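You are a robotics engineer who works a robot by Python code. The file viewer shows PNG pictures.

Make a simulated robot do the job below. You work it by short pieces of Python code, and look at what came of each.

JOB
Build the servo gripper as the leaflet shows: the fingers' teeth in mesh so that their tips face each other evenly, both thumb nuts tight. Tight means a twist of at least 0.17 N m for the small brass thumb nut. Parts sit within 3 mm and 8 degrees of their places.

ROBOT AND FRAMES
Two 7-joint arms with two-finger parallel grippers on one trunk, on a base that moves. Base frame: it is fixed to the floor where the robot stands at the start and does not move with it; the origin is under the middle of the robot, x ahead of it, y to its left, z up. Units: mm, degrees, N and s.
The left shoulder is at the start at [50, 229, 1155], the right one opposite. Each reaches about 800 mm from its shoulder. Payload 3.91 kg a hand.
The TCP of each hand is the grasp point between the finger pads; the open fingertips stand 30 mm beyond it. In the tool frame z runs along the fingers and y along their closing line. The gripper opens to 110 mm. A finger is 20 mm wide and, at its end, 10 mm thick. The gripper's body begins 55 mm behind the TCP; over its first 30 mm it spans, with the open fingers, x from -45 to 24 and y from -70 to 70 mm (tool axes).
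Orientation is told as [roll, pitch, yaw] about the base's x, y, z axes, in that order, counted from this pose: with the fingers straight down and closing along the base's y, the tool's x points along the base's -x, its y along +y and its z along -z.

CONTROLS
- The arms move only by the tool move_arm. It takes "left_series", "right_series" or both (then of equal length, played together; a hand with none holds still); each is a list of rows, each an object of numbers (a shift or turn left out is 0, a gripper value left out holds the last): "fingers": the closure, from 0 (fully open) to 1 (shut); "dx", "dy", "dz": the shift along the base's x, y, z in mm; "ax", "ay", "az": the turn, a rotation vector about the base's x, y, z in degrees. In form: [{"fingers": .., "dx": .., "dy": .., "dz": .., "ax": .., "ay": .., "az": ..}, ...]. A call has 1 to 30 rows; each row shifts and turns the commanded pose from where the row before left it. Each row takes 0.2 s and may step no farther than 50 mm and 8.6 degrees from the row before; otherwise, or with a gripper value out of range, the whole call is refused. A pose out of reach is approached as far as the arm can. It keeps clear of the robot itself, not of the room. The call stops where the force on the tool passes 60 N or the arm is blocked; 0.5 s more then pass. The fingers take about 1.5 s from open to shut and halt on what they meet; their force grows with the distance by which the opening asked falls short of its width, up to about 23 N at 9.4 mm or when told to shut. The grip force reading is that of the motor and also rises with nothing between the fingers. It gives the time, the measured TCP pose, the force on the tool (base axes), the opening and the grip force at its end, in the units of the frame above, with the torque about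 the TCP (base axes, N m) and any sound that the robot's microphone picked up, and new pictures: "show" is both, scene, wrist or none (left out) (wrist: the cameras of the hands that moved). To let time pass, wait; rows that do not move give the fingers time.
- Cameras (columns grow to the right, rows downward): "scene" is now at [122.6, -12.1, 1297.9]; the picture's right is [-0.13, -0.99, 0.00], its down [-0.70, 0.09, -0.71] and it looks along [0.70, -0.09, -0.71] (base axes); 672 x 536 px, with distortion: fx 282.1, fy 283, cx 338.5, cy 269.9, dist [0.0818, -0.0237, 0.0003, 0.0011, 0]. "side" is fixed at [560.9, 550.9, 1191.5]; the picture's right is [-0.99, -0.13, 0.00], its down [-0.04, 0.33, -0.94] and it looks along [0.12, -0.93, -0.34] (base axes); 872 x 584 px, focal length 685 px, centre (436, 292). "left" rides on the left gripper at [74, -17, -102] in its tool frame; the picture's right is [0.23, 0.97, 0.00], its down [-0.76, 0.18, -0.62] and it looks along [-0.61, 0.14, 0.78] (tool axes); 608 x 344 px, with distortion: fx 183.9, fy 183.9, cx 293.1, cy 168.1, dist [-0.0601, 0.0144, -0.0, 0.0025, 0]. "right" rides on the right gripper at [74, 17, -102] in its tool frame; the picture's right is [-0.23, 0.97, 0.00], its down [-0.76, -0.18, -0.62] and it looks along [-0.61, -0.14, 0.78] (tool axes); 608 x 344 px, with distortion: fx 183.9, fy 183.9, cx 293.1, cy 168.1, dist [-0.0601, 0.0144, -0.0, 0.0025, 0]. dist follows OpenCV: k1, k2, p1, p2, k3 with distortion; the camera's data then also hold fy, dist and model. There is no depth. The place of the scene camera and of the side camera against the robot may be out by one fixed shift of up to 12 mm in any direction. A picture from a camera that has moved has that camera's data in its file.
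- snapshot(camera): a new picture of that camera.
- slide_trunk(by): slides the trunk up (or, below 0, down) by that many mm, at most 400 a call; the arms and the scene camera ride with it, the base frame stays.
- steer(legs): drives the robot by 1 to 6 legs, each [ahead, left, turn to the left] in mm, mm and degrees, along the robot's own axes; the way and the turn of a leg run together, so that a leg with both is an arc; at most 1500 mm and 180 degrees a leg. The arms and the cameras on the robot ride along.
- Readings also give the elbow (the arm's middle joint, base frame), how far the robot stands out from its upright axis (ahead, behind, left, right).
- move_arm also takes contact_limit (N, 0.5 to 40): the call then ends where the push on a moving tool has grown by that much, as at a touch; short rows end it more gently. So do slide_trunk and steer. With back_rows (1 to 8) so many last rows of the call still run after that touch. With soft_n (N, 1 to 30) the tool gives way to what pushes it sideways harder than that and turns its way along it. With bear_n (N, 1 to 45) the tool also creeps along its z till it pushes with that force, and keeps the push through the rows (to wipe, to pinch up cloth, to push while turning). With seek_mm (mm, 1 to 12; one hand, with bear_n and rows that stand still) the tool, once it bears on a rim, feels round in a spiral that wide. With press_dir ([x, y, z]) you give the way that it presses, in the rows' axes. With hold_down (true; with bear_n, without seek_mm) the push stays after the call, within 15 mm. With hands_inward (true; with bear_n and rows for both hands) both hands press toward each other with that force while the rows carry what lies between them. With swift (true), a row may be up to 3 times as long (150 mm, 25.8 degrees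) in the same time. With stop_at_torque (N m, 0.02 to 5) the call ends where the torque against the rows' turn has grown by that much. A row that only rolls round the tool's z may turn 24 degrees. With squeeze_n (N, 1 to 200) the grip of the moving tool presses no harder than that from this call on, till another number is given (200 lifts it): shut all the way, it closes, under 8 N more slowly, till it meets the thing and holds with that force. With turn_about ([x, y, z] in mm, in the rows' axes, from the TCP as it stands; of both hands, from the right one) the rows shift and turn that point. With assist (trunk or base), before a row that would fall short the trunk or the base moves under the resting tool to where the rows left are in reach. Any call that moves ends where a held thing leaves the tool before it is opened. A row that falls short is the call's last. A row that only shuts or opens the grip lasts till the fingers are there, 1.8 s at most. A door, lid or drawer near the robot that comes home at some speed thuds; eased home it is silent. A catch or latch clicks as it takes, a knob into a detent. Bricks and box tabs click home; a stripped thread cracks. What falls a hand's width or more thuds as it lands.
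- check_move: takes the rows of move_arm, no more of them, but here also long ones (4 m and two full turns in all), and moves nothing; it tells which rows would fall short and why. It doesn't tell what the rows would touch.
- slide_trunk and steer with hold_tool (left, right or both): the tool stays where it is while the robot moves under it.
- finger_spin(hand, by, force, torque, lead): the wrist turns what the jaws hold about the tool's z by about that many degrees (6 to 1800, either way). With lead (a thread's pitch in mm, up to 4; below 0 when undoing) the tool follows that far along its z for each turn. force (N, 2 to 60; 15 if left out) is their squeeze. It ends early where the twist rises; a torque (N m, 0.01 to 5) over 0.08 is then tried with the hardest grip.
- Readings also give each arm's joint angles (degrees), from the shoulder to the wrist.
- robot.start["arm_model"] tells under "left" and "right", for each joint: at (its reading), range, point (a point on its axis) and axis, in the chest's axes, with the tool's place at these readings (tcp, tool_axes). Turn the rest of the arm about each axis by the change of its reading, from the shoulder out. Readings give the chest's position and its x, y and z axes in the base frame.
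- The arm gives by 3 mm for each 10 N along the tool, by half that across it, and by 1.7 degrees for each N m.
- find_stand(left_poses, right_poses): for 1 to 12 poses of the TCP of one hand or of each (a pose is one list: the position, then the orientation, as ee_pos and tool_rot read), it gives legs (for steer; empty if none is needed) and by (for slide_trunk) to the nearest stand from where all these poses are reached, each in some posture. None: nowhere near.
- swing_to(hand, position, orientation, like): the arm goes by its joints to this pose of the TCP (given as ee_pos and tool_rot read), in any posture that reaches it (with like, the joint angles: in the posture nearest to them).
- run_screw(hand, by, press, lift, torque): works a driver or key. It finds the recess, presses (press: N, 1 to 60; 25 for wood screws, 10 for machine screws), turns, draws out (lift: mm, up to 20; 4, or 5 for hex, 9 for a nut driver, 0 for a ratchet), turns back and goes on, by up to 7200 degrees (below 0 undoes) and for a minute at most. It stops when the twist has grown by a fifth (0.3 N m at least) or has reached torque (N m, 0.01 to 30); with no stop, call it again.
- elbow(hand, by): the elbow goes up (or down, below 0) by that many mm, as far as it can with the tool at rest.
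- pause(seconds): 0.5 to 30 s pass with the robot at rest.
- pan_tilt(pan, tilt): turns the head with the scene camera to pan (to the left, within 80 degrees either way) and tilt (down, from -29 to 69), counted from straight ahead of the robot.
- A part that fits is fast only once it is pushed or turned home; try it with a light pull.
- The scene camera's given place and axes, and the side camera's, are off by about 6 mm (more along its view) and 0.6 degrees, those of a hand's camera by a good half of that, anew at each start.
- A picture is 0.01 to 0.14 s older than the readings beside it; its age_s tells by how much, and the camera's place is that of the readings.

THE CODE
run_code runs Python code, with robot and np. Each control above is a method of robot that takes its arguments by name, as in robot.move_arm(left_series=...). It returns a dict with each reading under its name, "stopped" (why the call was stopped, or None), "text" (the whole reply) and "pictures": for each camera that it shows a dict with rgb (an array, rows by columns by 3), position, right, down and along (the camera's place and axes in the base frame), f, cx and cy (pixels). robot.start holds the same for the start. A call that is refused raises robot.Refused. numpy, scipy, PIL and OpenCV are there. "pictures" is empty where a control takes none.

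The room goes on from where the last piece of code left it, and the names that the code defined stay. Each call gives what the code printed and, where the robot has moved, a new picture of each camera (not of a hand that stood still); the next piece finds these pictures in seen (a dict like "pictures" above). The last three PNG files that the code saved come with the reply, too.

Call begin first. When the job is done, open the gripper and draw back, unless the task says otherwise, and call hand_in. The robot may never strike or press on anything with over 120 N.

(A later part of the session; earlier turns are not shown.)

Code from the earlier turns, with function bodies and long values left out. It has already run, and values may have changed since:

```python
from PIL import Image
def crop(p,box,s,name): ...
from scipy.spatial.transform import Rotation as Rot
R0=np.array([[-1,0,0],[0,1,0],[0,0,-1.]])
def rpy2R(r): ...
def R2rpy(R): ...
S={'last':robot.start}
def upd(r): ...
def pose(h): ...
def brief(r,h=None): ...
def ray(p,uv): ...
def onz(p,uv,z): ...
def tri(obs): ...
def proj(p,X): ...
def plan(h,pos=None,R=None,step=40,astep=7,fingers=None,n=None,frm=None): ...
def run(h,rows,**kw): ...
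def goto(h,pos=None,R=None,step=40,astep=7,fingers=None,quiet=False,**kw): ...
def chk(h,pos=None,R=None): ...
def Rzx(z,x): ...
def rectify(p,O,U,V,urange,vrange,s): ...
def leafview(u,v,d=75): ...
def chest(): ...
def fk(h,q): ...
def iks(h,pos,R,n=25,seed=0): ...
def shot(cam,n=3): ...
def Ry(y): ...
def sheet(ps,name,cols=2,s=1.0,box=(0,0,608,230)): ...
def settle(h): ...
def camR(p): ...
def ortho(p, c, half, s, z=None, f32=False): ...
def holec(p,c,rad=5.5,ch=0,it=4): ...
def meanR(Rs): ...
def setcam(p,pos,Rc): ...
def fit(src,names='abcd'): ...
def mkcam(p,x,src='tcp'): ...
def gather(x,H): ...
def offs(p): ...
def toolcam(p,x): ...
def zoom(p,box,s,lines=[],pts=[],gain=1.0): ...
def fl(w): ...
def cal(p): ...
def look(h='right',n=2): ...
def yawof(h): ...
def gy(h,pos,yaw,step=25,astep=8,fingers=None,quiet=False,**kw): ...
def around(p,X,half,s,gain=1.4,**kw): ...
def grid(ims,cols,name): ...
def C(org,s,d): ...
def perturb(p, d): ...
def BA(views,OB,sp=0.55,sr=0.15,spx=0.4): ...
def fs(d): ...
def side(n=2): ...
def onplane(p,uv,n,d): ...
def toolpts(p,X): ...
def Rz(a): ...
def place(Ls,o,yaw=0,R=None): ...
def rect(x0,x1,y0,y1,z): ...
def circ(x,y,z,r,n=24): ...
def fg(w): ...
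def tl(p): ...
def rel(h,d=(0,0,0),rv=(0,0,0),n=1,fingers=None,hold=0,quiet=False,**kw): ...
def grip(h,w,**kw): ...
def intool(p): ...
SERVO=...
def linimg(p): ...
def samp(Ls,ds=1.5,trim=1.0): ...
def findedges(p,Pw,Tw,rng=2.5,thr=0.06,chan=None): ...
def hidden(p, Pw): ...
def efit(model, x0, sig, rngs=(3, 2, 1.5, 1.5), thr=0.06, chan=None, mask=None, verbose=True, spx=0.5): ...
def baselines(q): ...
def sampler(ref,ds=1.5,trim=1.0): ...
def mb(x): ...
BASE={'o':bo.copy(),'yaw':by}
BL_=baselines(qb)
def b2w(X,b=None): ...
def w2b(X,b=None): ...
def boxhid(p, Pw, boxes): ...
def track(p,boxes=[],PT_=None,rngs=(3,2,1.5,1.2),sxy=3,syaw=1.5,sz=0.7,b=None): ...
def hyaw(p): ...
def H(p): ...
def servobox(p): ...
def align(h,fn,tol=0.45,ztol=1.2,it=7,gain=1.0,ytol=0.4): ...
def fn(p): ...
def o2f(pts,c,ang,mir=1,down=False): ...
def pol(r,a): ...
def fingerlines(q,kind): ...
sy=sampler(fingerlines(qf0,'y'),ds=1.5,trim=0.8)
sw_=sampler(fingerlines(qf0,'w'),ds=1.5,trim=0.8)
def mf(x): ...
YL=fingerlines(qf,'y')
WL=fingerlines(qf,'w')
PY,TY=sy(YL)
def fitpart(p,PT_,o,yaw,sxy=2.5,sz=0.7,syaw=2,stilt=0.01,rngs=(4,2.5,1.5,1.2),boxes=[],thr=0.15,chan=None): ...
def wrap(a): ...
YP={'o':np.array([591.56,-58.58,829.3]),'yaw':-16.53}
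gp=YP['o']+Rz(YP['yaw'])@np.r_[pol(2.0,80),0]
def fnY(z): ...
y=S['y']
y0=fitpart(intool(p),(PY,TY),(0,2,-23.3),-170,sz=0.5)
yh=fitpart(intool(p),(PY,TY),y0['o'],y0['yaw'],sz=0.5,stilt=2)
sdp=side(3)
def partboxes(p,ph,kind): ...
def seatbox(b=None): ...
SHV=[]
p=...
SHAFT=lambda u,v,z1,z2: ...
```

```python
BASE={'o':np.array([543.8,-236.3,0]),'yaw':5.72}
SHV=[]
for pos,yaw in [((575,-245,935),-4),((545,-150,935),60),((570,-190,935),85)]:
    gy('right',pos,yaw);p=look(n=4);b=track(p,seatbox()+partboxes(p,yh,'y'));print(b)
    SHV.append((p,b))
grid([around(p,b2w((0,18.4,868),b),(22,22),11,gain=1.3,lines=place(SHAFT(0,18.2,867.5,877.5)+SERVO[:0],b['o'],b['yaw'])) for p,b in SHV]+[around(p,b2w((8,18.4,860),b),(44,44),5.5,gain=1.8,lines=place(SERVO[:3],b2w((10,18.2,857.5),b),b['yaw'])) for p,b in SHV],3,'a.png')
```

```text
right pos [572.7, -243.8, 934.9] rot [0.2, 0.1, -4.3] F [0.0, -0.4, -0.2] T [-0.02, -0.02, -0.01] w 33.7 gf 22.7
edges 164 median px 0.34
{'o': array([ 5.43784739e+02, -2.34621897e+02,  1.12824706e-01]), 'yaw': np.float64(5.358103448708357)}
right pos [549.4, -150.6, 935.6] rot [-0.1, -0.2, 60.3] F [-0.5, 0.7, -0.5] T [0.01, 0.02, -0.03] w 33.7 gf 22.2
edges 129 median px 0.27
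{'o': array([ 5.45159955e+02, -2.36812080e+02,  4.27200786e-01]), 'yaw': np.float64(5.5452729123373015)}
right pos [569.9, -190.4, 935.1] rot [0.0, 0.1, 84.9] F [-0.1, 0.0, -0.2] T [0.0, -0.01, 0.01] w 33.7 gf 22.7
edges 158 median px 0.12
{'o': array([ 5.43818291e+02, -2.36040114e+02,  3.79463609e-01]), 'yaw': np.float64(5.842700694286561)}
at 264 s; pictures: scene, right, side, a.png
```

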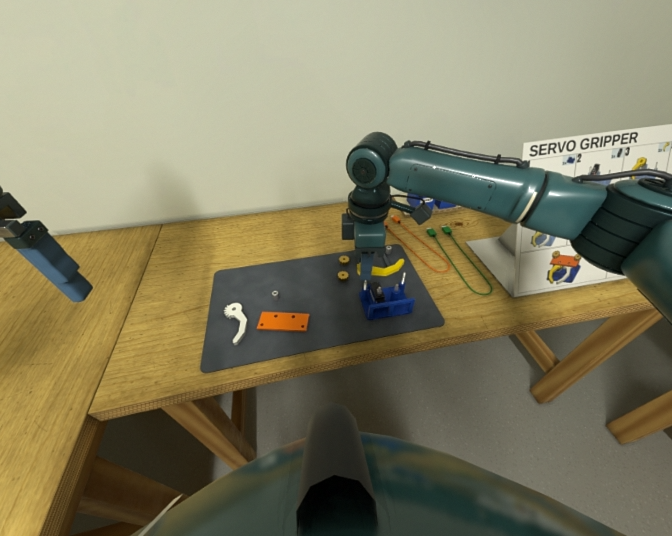

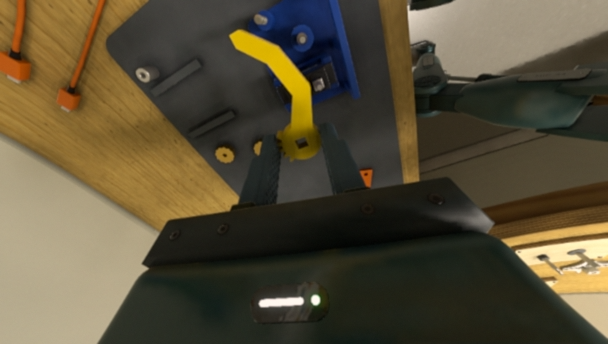

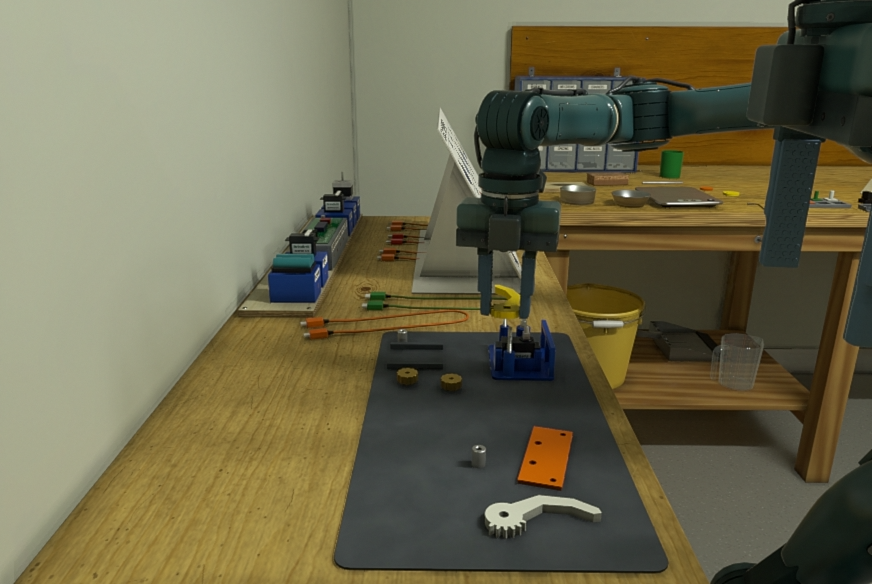

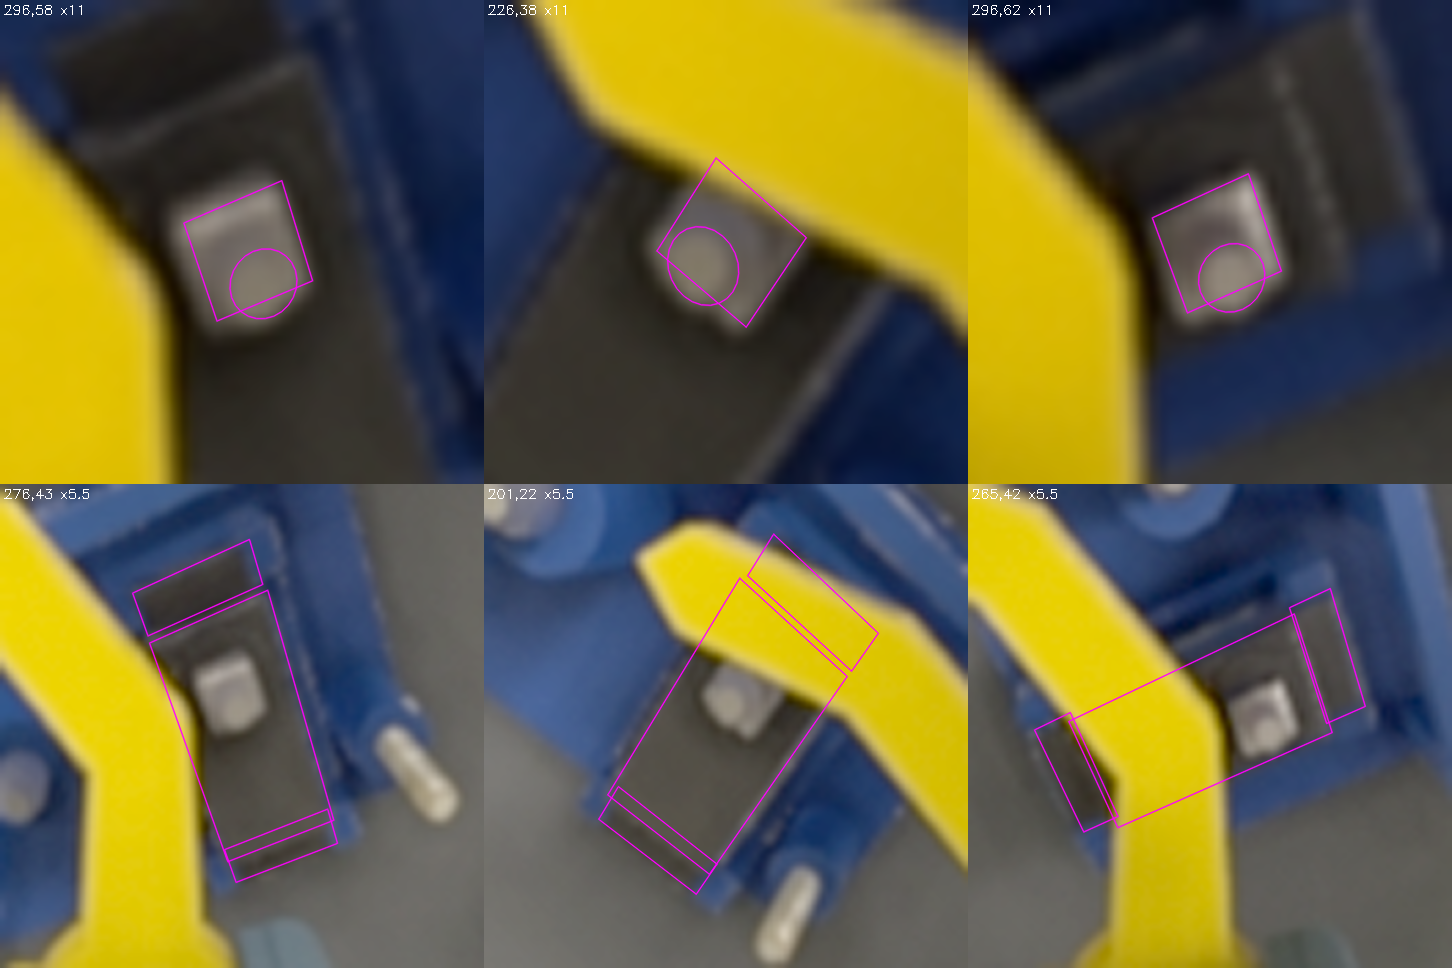

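```python
SHB=np.array([0.15,18.15])
def fnP(ph,kind,uv,z,extra=lambda:[],dyaw=0,PT_=None):
    def fn(p):
        b=track(p,seatbox()+partboxes(p,ph,kind)+extra(),PT_=PT_);S['b']=b
        return b2w((uv[0],uv[1],z),b)-(p['tcp']+H(p)@ph['o']),wrap(b['yaw']+180+dyaw-ph['yaw']-hyaw(p))
    return fn
hy=wrap(BASE['yaw']+180-yh['yaw']);t=b2w((SHB[0],SHB[1],0))-Rz(hy)@yh['o']
gy('right',(t[0],t[1],940),hy)
p=look(n=3);yh=fitpart(intool(p),(PY,TY),yh['o'],yh['yaw'],sz=0.3,stilt=0.5);print(yh['o'],yh['yaw'],yh['tilt'])
p,ok=align('right',fnP(yh,'y',SHB,897),tol=1.5,ztol=2,it=3)
p,ok=align('right',fnP(yh,'y',SHB,888),tol=0.5,ztol=1);b=S['b']
sdp=side(3)
def held(p,ph,L): return [(l,(0,255,0)) for l in place(L,p['tcp']+H(p)@ph['o'],R=H(p)@ph['R'])]
grid([around(p,b2w((-10,5,870)),(60,55),6,gain=1.4,lines=place(BL_,b['o'],b['yaw'])+held(p,yh,YL)),around(sdp,(545,-215,865),(60,55),6,gain=1.4)],2,'a.png')
```

```text
right pos [542.0, -221.0, 939.2] rot [-0.4, -0.1, -4.3] F [0.2, 0.0, -0.1] T [0.0, 0.01, 0.04] w 33.7 gf 22.1
edges 121 median px 0.09
[ -0.40462141   1.79405881 -23.54719315] -169.7967812011249 [0.02919516 0.02853981]
edges 100 median px 0.36
0 need [  2.25   0.13 -18.27] -0.24 tcp [ 541.3 -220.2  938.9]
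edges 76 median px 0.28
1 need [ 1.22  2.29 -1.76] -0.26 tcp [ 542.7 -222.1  922.3]
edges 76 median px 0.29
2 need [ 0.25 -0.92 -0.03] -0.11 tcp [ 543.4 -219.4  920.5]
edges 79 median px 0.27
0 need [ 0.28 -0.84 -9.  ] -0.18 tcp [ 543.4 -219.4  920.5]
edges 64 median px 0.23
1 need [-0.27 -1.69  1.13] 0.26 tcp [ 543.9 -218.5  910.5]
edges 77 median px 0.3
2 need [-0.    0.77 -0.19] 0.04 tcp [ 544.2 -221.1  911.9]
edges 71 median px 0.2
3 need [ 0.2  -0.52 -1.8 ] -0.2 tcp [ 543.7 -220.3  913.3]
edges 74 median px 0.25
4 need [-0.    0.81  1.01] 0.07 tcp [ 544.1 -221.2  910.7]
edges 68 median px 0.2
5 need [-0.13  0.75  0.88] 0.27 tcp [ 544.1 -221.2  910.8]
edges 69 median px 0.18
6 need [-0.12 -1.37  0.04] -0.54 tcp [ 543.4 -218.8  911.5]
at 279 s; pictures: scene, right, side, a.png
```

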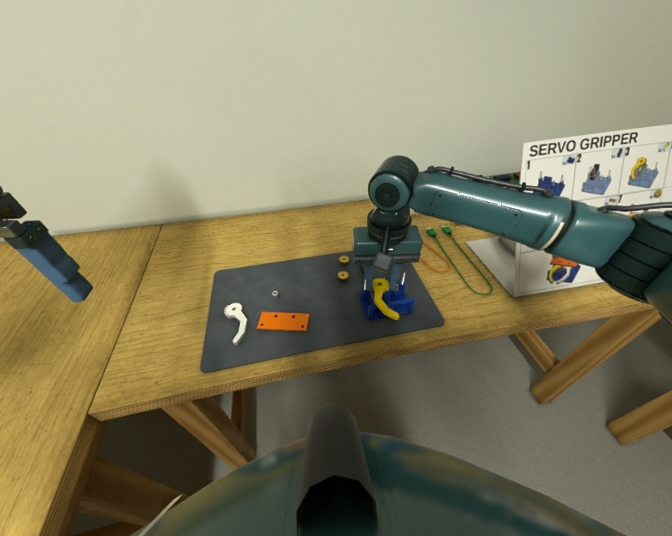

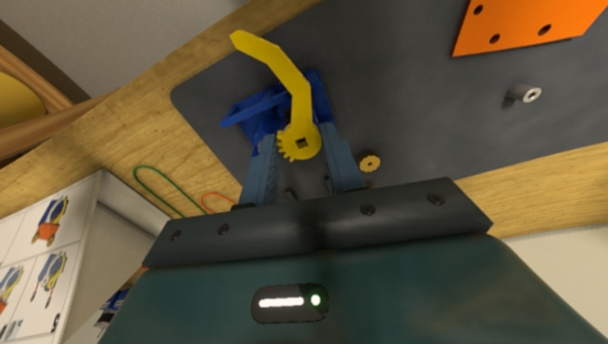

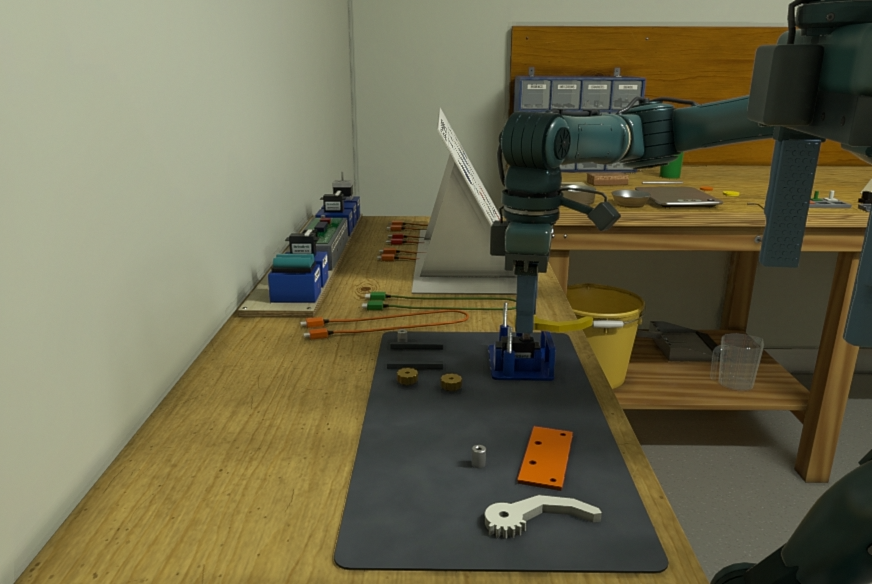

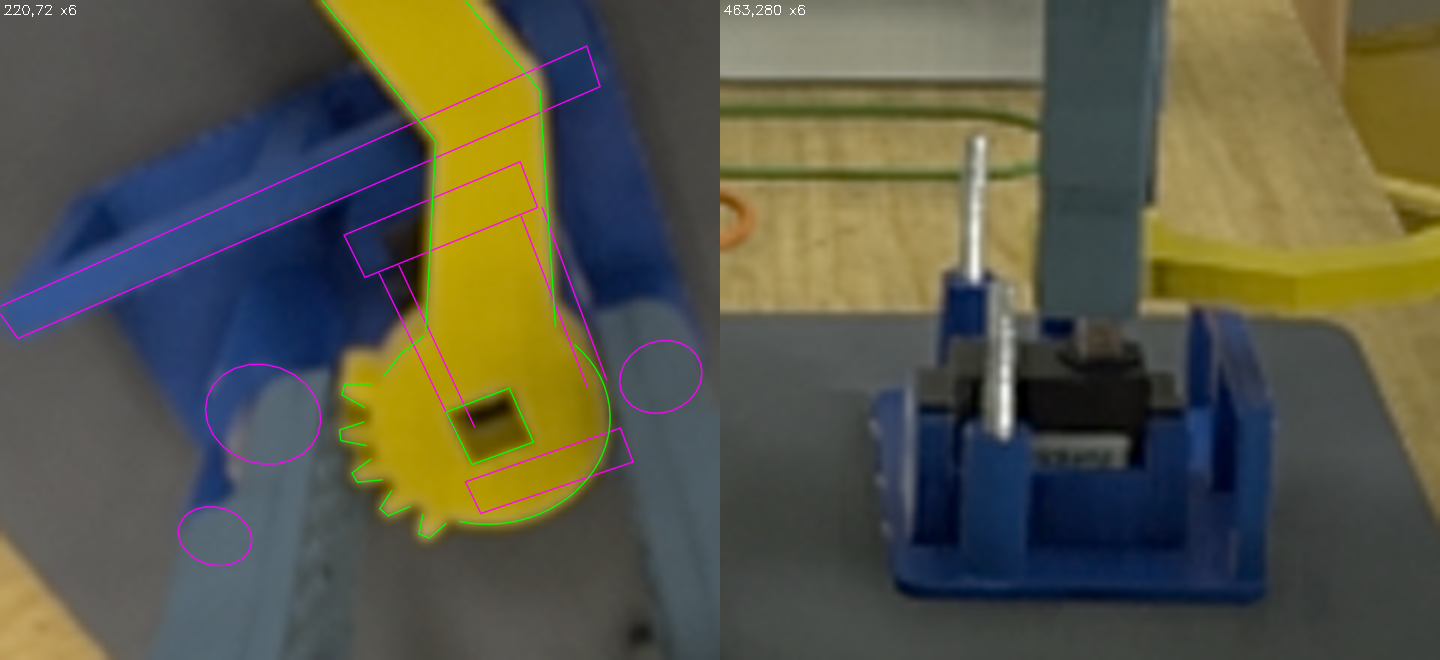

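```python
f=fnP(yh,'y',SHB,888)
rel('right',(0,-1.1,0),n=1,quiet=True)
r=rel('right',(0,0,-8),n=8,contact_limit=2.5)
p=look(n=3);d,dy=f(p);print(d,dy,p['tcp']);b=S['b']
sdp=side(3)
def shaftl(b): return [(l,(0,255,255)) for l in place(SHAFT(SHB[0],SHB[1],868.5,877.5),b['o'],b['yaw'])]
grid([around(p,b2w((0,18,875)),(30,28),12,gain=1.4,lines=shaftl(b)),around(sdp,(545,-215,865),(60,56),6,gain=1.4)],2,'a.png')
```

```text
right pos [543.1, -221.0, 905.9] rot [-0.1, -0.3, -4.1] F [-0.3, 1.0, -0.7] T [0.0, 0.02, -0.04] w 33.7 gf 22.6
edges 70 median px 0.26
[0.18330572 0.94480366 6.0667048 ] -0.468018563594228 [ 543.12500131 -221.1140947   905.70501961]
at 282 s; pictures: scene, right, side, a.png
```

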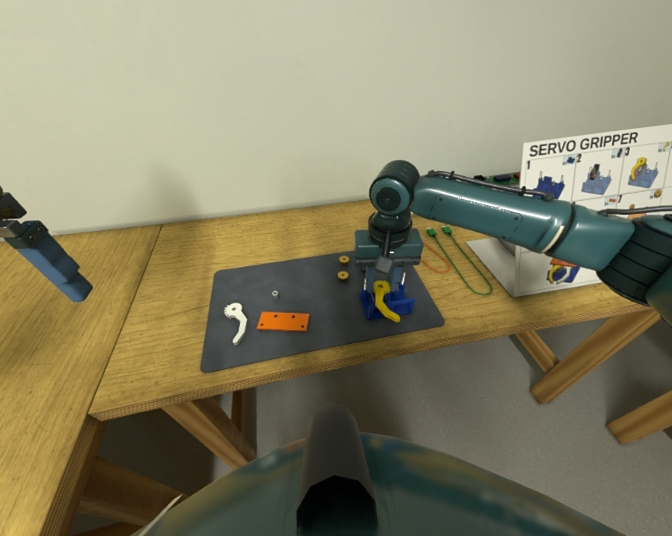

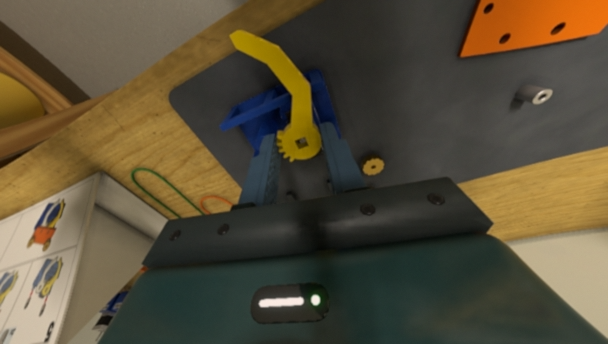

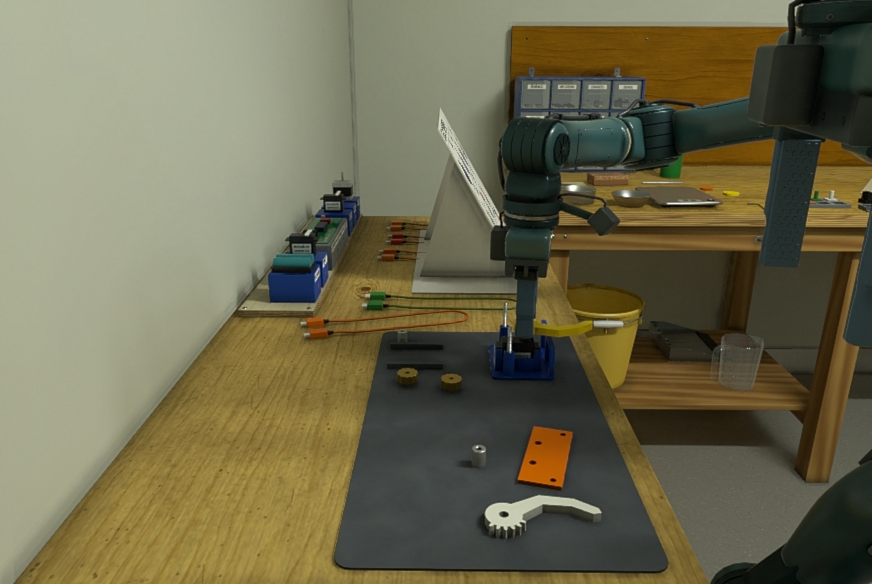

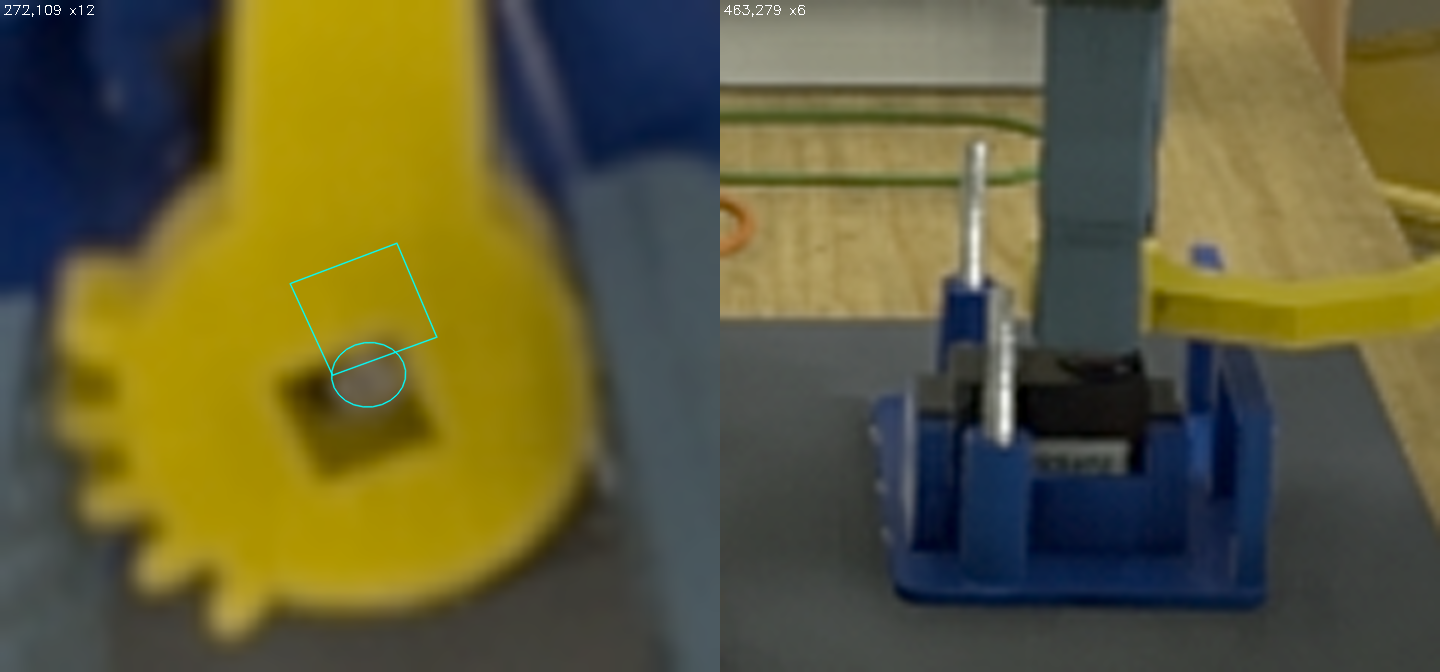

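```python
r=rel('right',(0.15,0.6,-3.5),(0,0,-0.3),n=3,contact_limit=2.5)
p=look(n=3);d,dy=f(p);print(d,dy,p['tcp'])
r=rel('right',(d[0]*0.4,d[1]*0.4,-13),n=16,contact_limit=3)
p=look(n=3);d,dy=f(p);print(d,dy,p['tcp']);b=S['b'];brief(S['last'],'right')
y2=fitpart(intool(p),(PY,TY),yh['o'],yh['yaw'],sz=0.5,stilt=2);print(y2['o'],y2['yaw'],y2['tilt'])
sdp=side(3)
grid([around(p,b2w((0,18,870)),(30,28),12,gain=1.4,lines=shaftl(b)),around(sdp,(545,-215,865),(60,56),6,gain=1.4)],2,'a.png')
```

```text
right pos [542.8, -220.2, 901.6] rot [-0.3, -0.3, -4.1] F [0.2, -0.2, -0.3] T [-0.04, 0.01, -0.01] w 33.7 gf 22.7
edges 66 median px 0.24
[ 0.35514903 -0.49280601  9.93600406] -0.7037783241257785 [ 542.80076704 -219.85085981  901.70001414]
right pos [543.7, -221.2, 895.6] rot [-0.2, -0.3, -4.1] F [-0.5, 1.1, -0.6] T [0.04, 0.0, 0.03] w 33.7 gf 22.1
STOPPED: stopped in row 10 (right hand): the force on the tool changed by as much as was asked; the commanded pose now lies on the row's line, as far along as the tool got
edges 69 median px 0.28
[ 0.39412747 -0.13991476 16.1775421 ] -0.6106631153076023 [ 543.9270483  -220.93712038  895.57395842]
right pos [543.7, -221.2, 895.5] rot [-0.2, -0.3, -4.1] F [0.9, 0.3, 0.8] T [0.05, -0.02, -0.02] w 33.7 gf 22.9
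edges 116 median px 0.09
[ -0.31967077   1.75322334 -23.5729458 ] -169.90765242929274 [0.1741729  0.40164202]
at 286 s; pictures: scene, right, side, a.png
```

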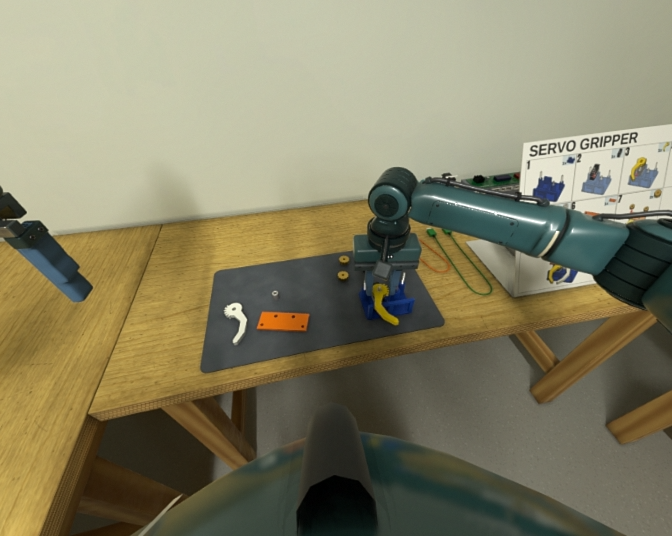

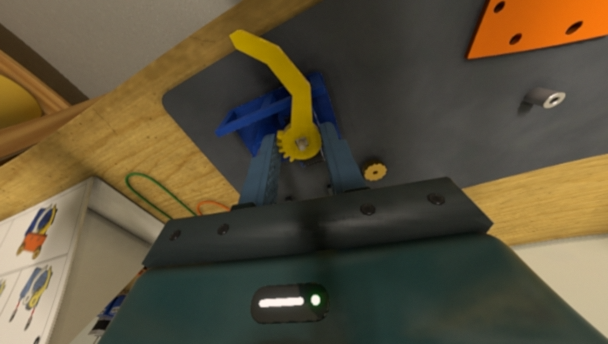

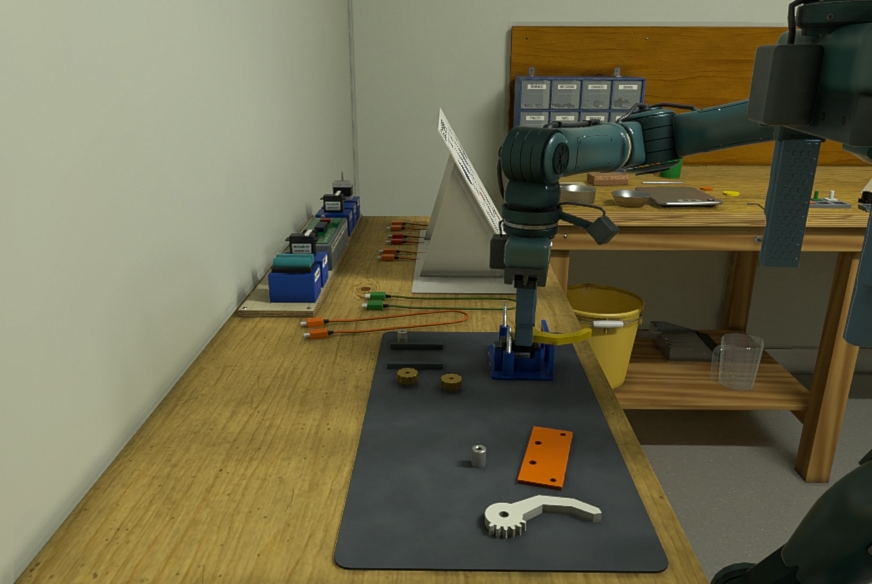

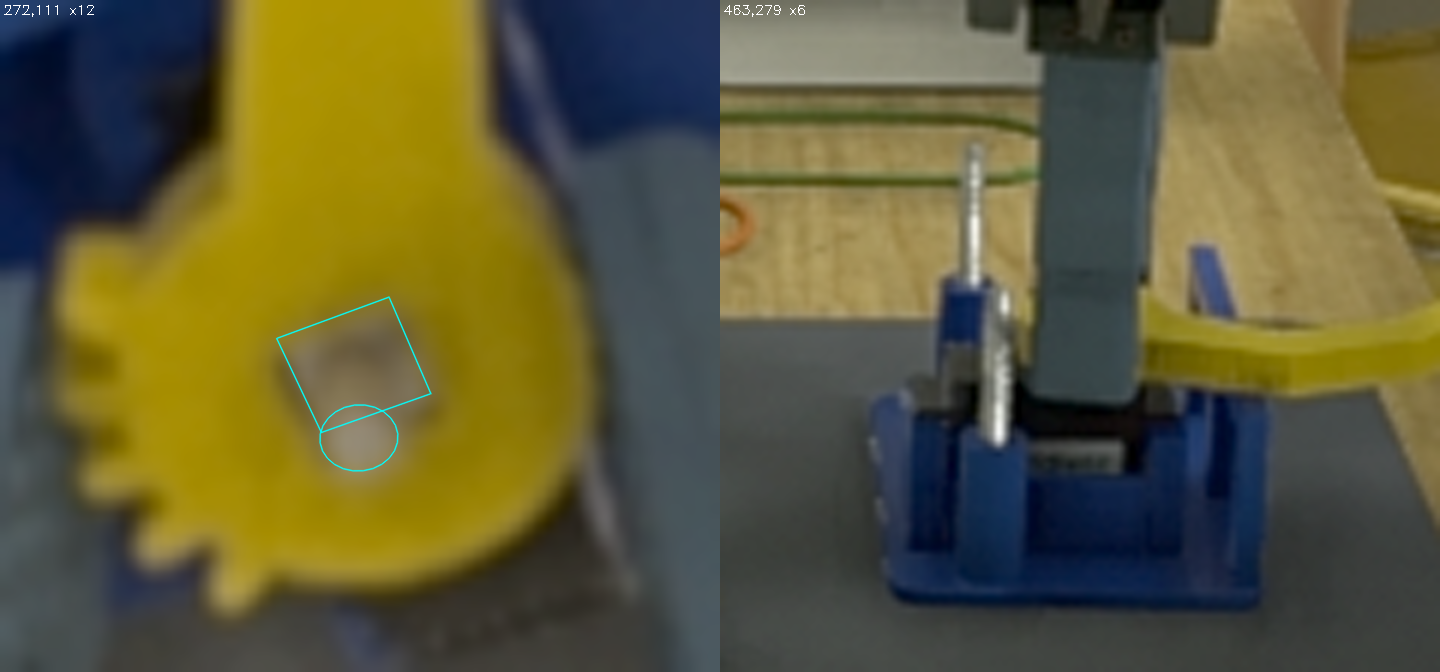

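```python
r=rel('right',(0,0,-6),n=8,contact_limit=5)
p=look(n=3);d,dy=f(p);print(d,dy,p['tcp'],S['b']);brief(S['last'],'right')
r=upd(robot.move_arm(right_series=[{}]*6,bear_n=6));brief(r,'right')
p=look(n=3);d,dy=f(p);print(d,dy,p['tcp'],S['b']);b=S['b']
y2=fitpart(intool(p),(PY,TY),yh['o'],yh['yaw'],sz=0.5,stilt=2);print(y2['o'],y2['yaw'],y2['tilt'])
sdp=side(3)
grid([around(p,b2w((0,18,870)),(30,28),12,gain=1.4,lines=shaftl(b)),around(sdp,(545,-215,865),(60,56),6,gain=1.4)],2,'a.png')
```

```text
right pos [543.7, -221.0, 895.4] rot [0.0, -0.2, -4.3] F [1.0, -0.1, 0.3] T [0.02, 0.03, -0.01] w 33.7 gf 21.9
STOPPED: stopped in row 5 (right hand): the force on the tool changed by as much as was asked; the commanded pose now lies on the row's line, as far along as the tool got
edges 72 median px 0.25
[ 0.4576724  -0.80590999 16.29483094] -0.5191468880842649 [ 543.90649501 -220.82339955  895.45279458] {'o': array([ 5.45721774e+02, -2.37894717e+02,  1.99644886e-01]), 'yaw': np.float64(5.365005351954763)}
right pos [543.7, -221.1, 895.4] rot [0.0, -0.2, -4.3] F [-0.1, 0.6, 0.7] T [0.0, 0.01, 0.02] w 33.7 gf 22.6
right pos [543.7, -221.0, 895.3] rot [-0.1, -0.3, -4.3] F [-0.4, -0.8, 6.3] T [-0.03, -0.01, -0.02] w 33.7 gf 22.4
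edges 67 median px 0.29
[ 0.27130061 -0.15722572 16.42877097] -0.3249811303826391 [ 543.87000912 -220.75256472  895.33931054] {'o': array([ 5.45602838e+02, -2.37204881e+02,  2.17114903e-01]), 'yaw': np.float64(5.562142506562348)}
edges 119 median px 0.09
[ -0.26907174   1.70393533 -23.59766852] -169.97696586876742 [0.21644561 0.53777403]
at 290 s; pictures: scene, side, a.png
```

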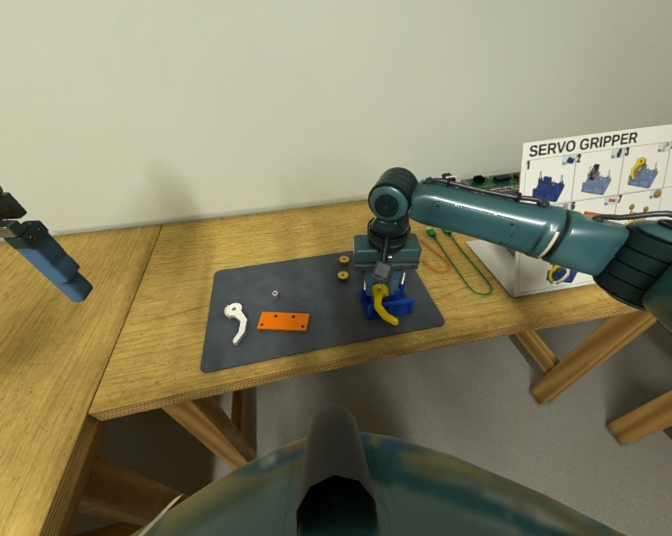

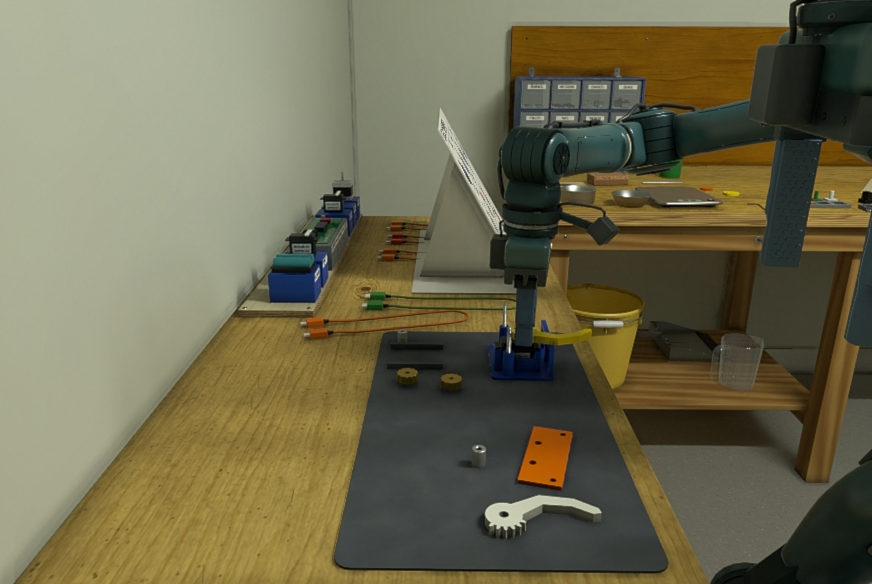

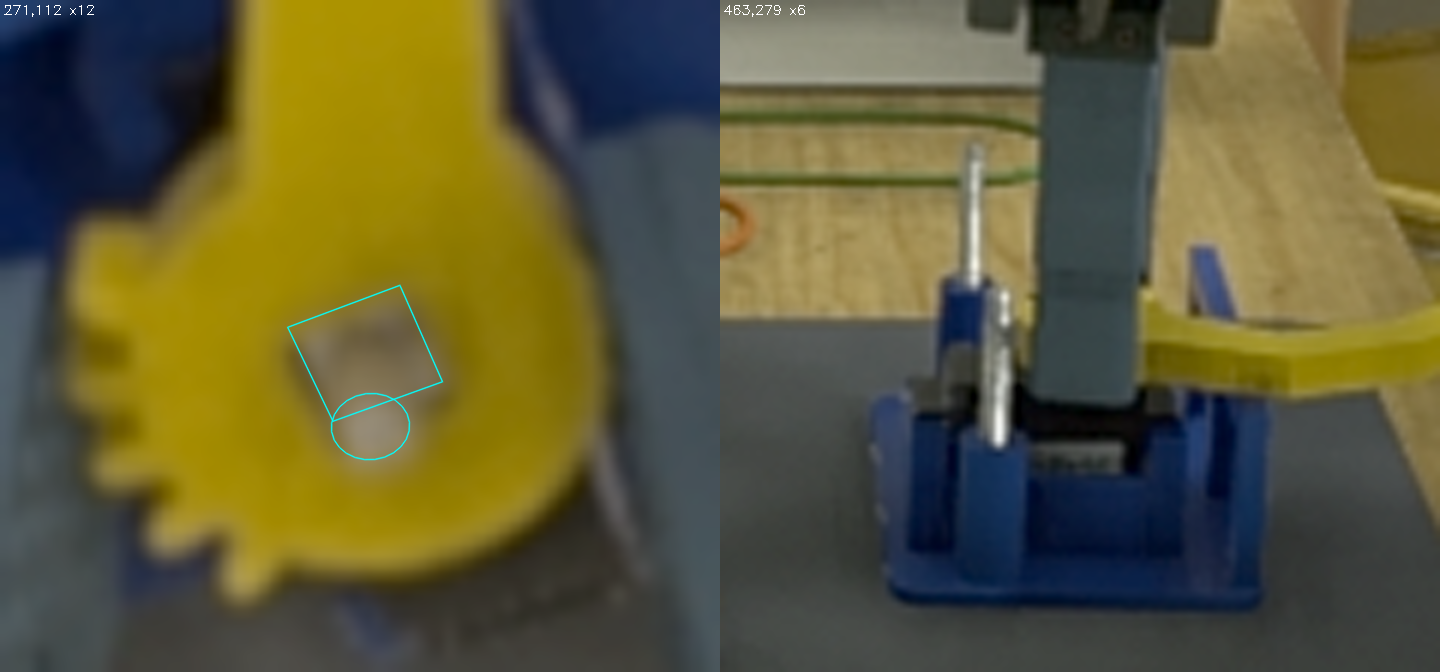

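```python
grip('right',38.5)
r=rel('right',(0,0,24),n=8,contact_limit=2.5)
r=rel('right',(0,0,15),n=2,fingers=0)
BASE={'o':np.array([545.3,-237.0,0]),'yaw':5.55}
def ybox(b=None):
    b=b or BASE
    fake={'tcp':np.zeros(3),'R':R0};return partboxes(fake,{'o':b2w((SHB[0],SHB[1],871),b),'R':Rz(b['yaw']+180)},'y')
YS=[]
for pos,yaw in [((545,-225,935),0),((520,-200,935),85)]:
    gy('right',pos,yaw);p=look(n=3);b=track(p,seatbox()+ybox());print(b)
    y=fitpart(p,(PY,TY),b2w((SHB[0],SHB[1],871),b),b['yaw']+180,sz=1.5,stilt=2);print('yellow in base',w2b(y['o'],b).round(2),round(y['yaw']-b['yaw']-180,2),y['tilt'].round(2))
    YS.append((p,b,y))
sdp=side(4)
grid([around(p,b2w((-20,10,870)),(60,56),6,gain=1.3,lines=place(YL,y['o'],R=y['R'])),around(sdp,(530,-215,865),(60,56),6,gain=1.4)],2,'a.png')
```

```text
right pos [543.7, -221.2, 895.4] rot [-0.1, -0.2, -4.3] F [-0.5, 0.8, 0.5] T [0.0, -0.02, -0.01] w 39.2 gf 0.4
right pos [544.1, -219.0, 915.8] rot [-0.2, -0.2, -4.4] F [-0.7, -0.6, -1.5] T [-0.01, 0.02, -0.03] w 38.8 gf 0.0
right pos [545.0, -219.9, 931.0] rot [-0.1, -0.3, -4.4] F [0.3, 0.0, 0.4] T [0.03, 0.0, 0.02] w 110.0 gf 0.2
right pos [542.7, -224.5, 935.0] rot [0.0, 0.0, 0.0] F [-0.3, 0.4, 0.2] T [0.01, -0.01, -0.02] w 110.0 gf 0.0
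edges 125 median px 0.24
{'o': array([ 5.45202960e+02, -2.39838371e+02, -8.84912322e-02]), 'yaw': np.float64(4.845082566135855)}
edges 163 median px 0.12
yellow in base [-1.9000e-01  1.8760e+01  8.7141e+02] -1.22 [-0.23  0.28]
right pos [519.6, -201.5, 934.7] rot [0.0, -0.1, 85.5] F [0.2, 0.9, 0.6] T [-0.01, 0.01, 0.01] w 110.0 gf 0.1
edges 114 median px 0.38
{'o': array([ 5.44630016e+02, -2.35000250e+02,  9.79798876e-02]), 'yaw': np.float64(5.220587182181823)}
edges 162 median px 0.08
yellow in base [5.3000e-01 1.3620e+01 8.7057e+02] -1.5 [-0.49  0.15]
at 299 s; pictures: scene, right, side, a.png
```

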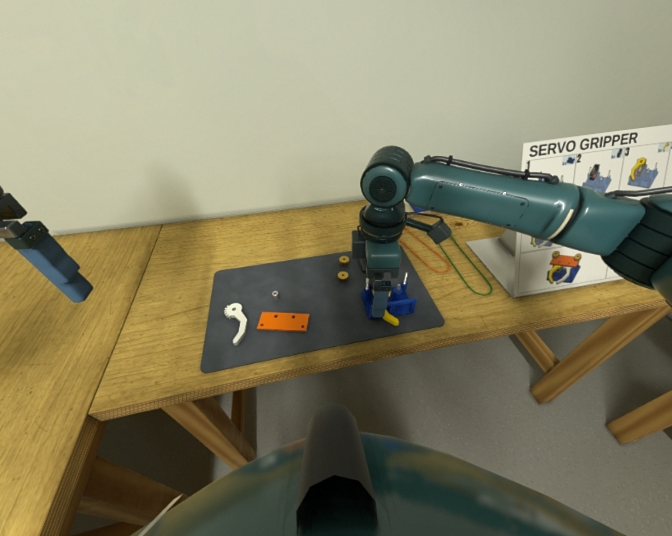

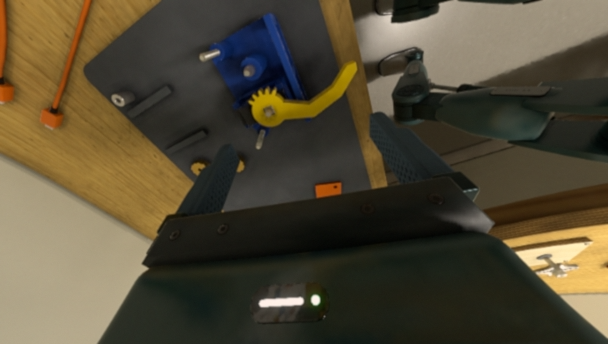

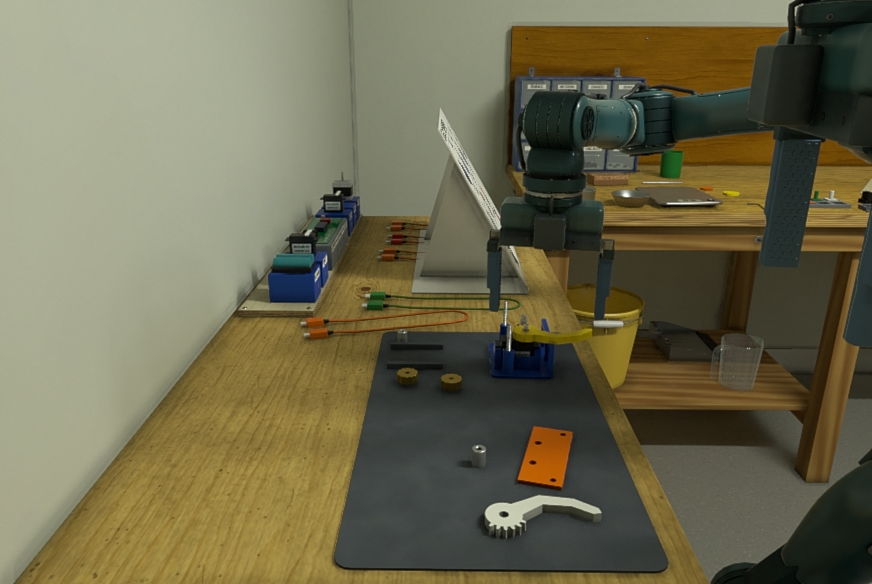

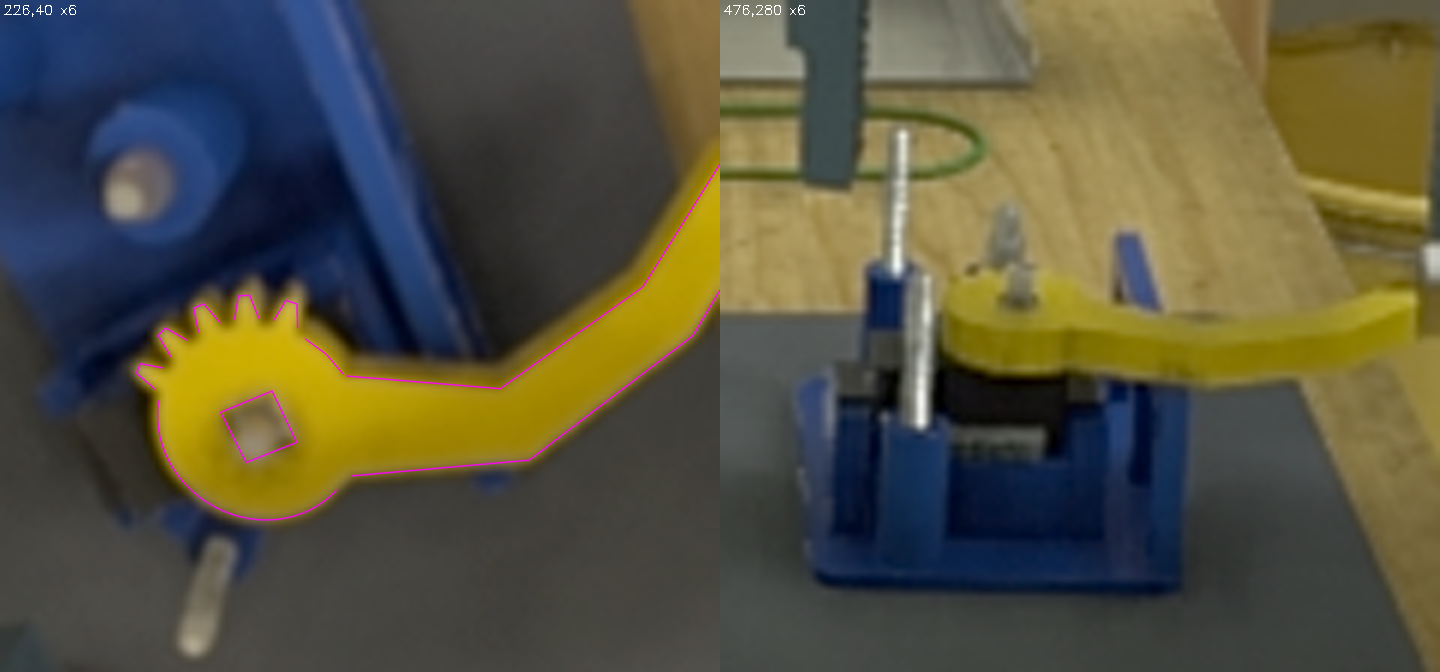

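```python
BASE={'o':np.array([545.1,-239.8,0]),'yaw':4.7}
for p,b,y in YS:
    b=track(p,seatbox()+ybox(),rngs=(2,1.5,1.2));print(b,'yellow in base',w2b(y['o'],b).round(2),round(y['yaw']-b['yaw']-180,2))
for pos,yaw in [((530,-225,935),180),((560,-215,935),95)]:
    gy('right',pos,yaw);p=look(n=3);b=track(p,seatbox()+ybox(),rngs=(2,1.5,1.2));print(b)
    y=fitpart(p,(PY,TY),b2w((SHB[0],SHB[1],871),b),b['yaw']+179,sz=1.,stilt=2);print('yellow in base',w2b(y['o'],b).round(2),round(y['yaw']-b['yaw']-180,2),y['tilt'].round(2))
    YS.append((p,b,y))
grid([around(p,b2w((-10,0,865)),(70,56),5,gain=1.3,lines=place(YL,y['o'],R=y['R'])+place(BL_,b['o'],b['yaw'])) for p,b,y in YS[2:]],2,'a.png')
```

```text
edges 129 median px 0.22
{'o': array([ 5.45200320e+02, -2.39831258e+02, -9.50493389e-02]), 'yaw': np.float64(4.850514903662071)} yellow in base [-1.9000e-01  1.8760e+01  8.7142e+02] -1.23
edges 139 median px 0.31
{'o': array([ 5.45127406e+02, -2.39866210e+02,  7.58722040e-02]), 'yaw': np.float64(4.734741581816486)} yellow in base [3.2000e-01 1.8510e+01 8.7059e+02] -1.02
right pos [528.9, -225.0, 936.6] rot [0.0, 0.1, -179.8] F [-1.1, 0.1, 0.1] T [0.0, -0.03, -0.01] w 110.0 gf 0.0
edges 175 median px 0.21
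{'o': array([ 5.44195579e+02, -2.40277947e+02,  4.57392405e-01]), 'yaw': np.float64(4.856038243757084)}
edges 152 median px 0.13
yellow in base [4.1000e-01 1.8570e+01 8.7069e+02] -1.17 [0.05 0.07]
right pos [560.2, -215.4, 933.4] rot [0.1, 0.0, 94.8] F [0.4, 0.1, 0.4] T [-0.03, -0.01, 0.02] w 110.0 gf 0.1
edges 133 median px 0.16
{'o': array([ 5.43991019e+02, -2.39558164e+02,  1.35434538e-01]), 'yaw': np.float64(4.973301360879393)}
edges 149 median px 0.09
yellow in base [5.200e-01 1.823e+01 8.709e+02] -1.39 [-0.43 -0.07]
at 305 s; pictures: scene, right, side, a.png
```

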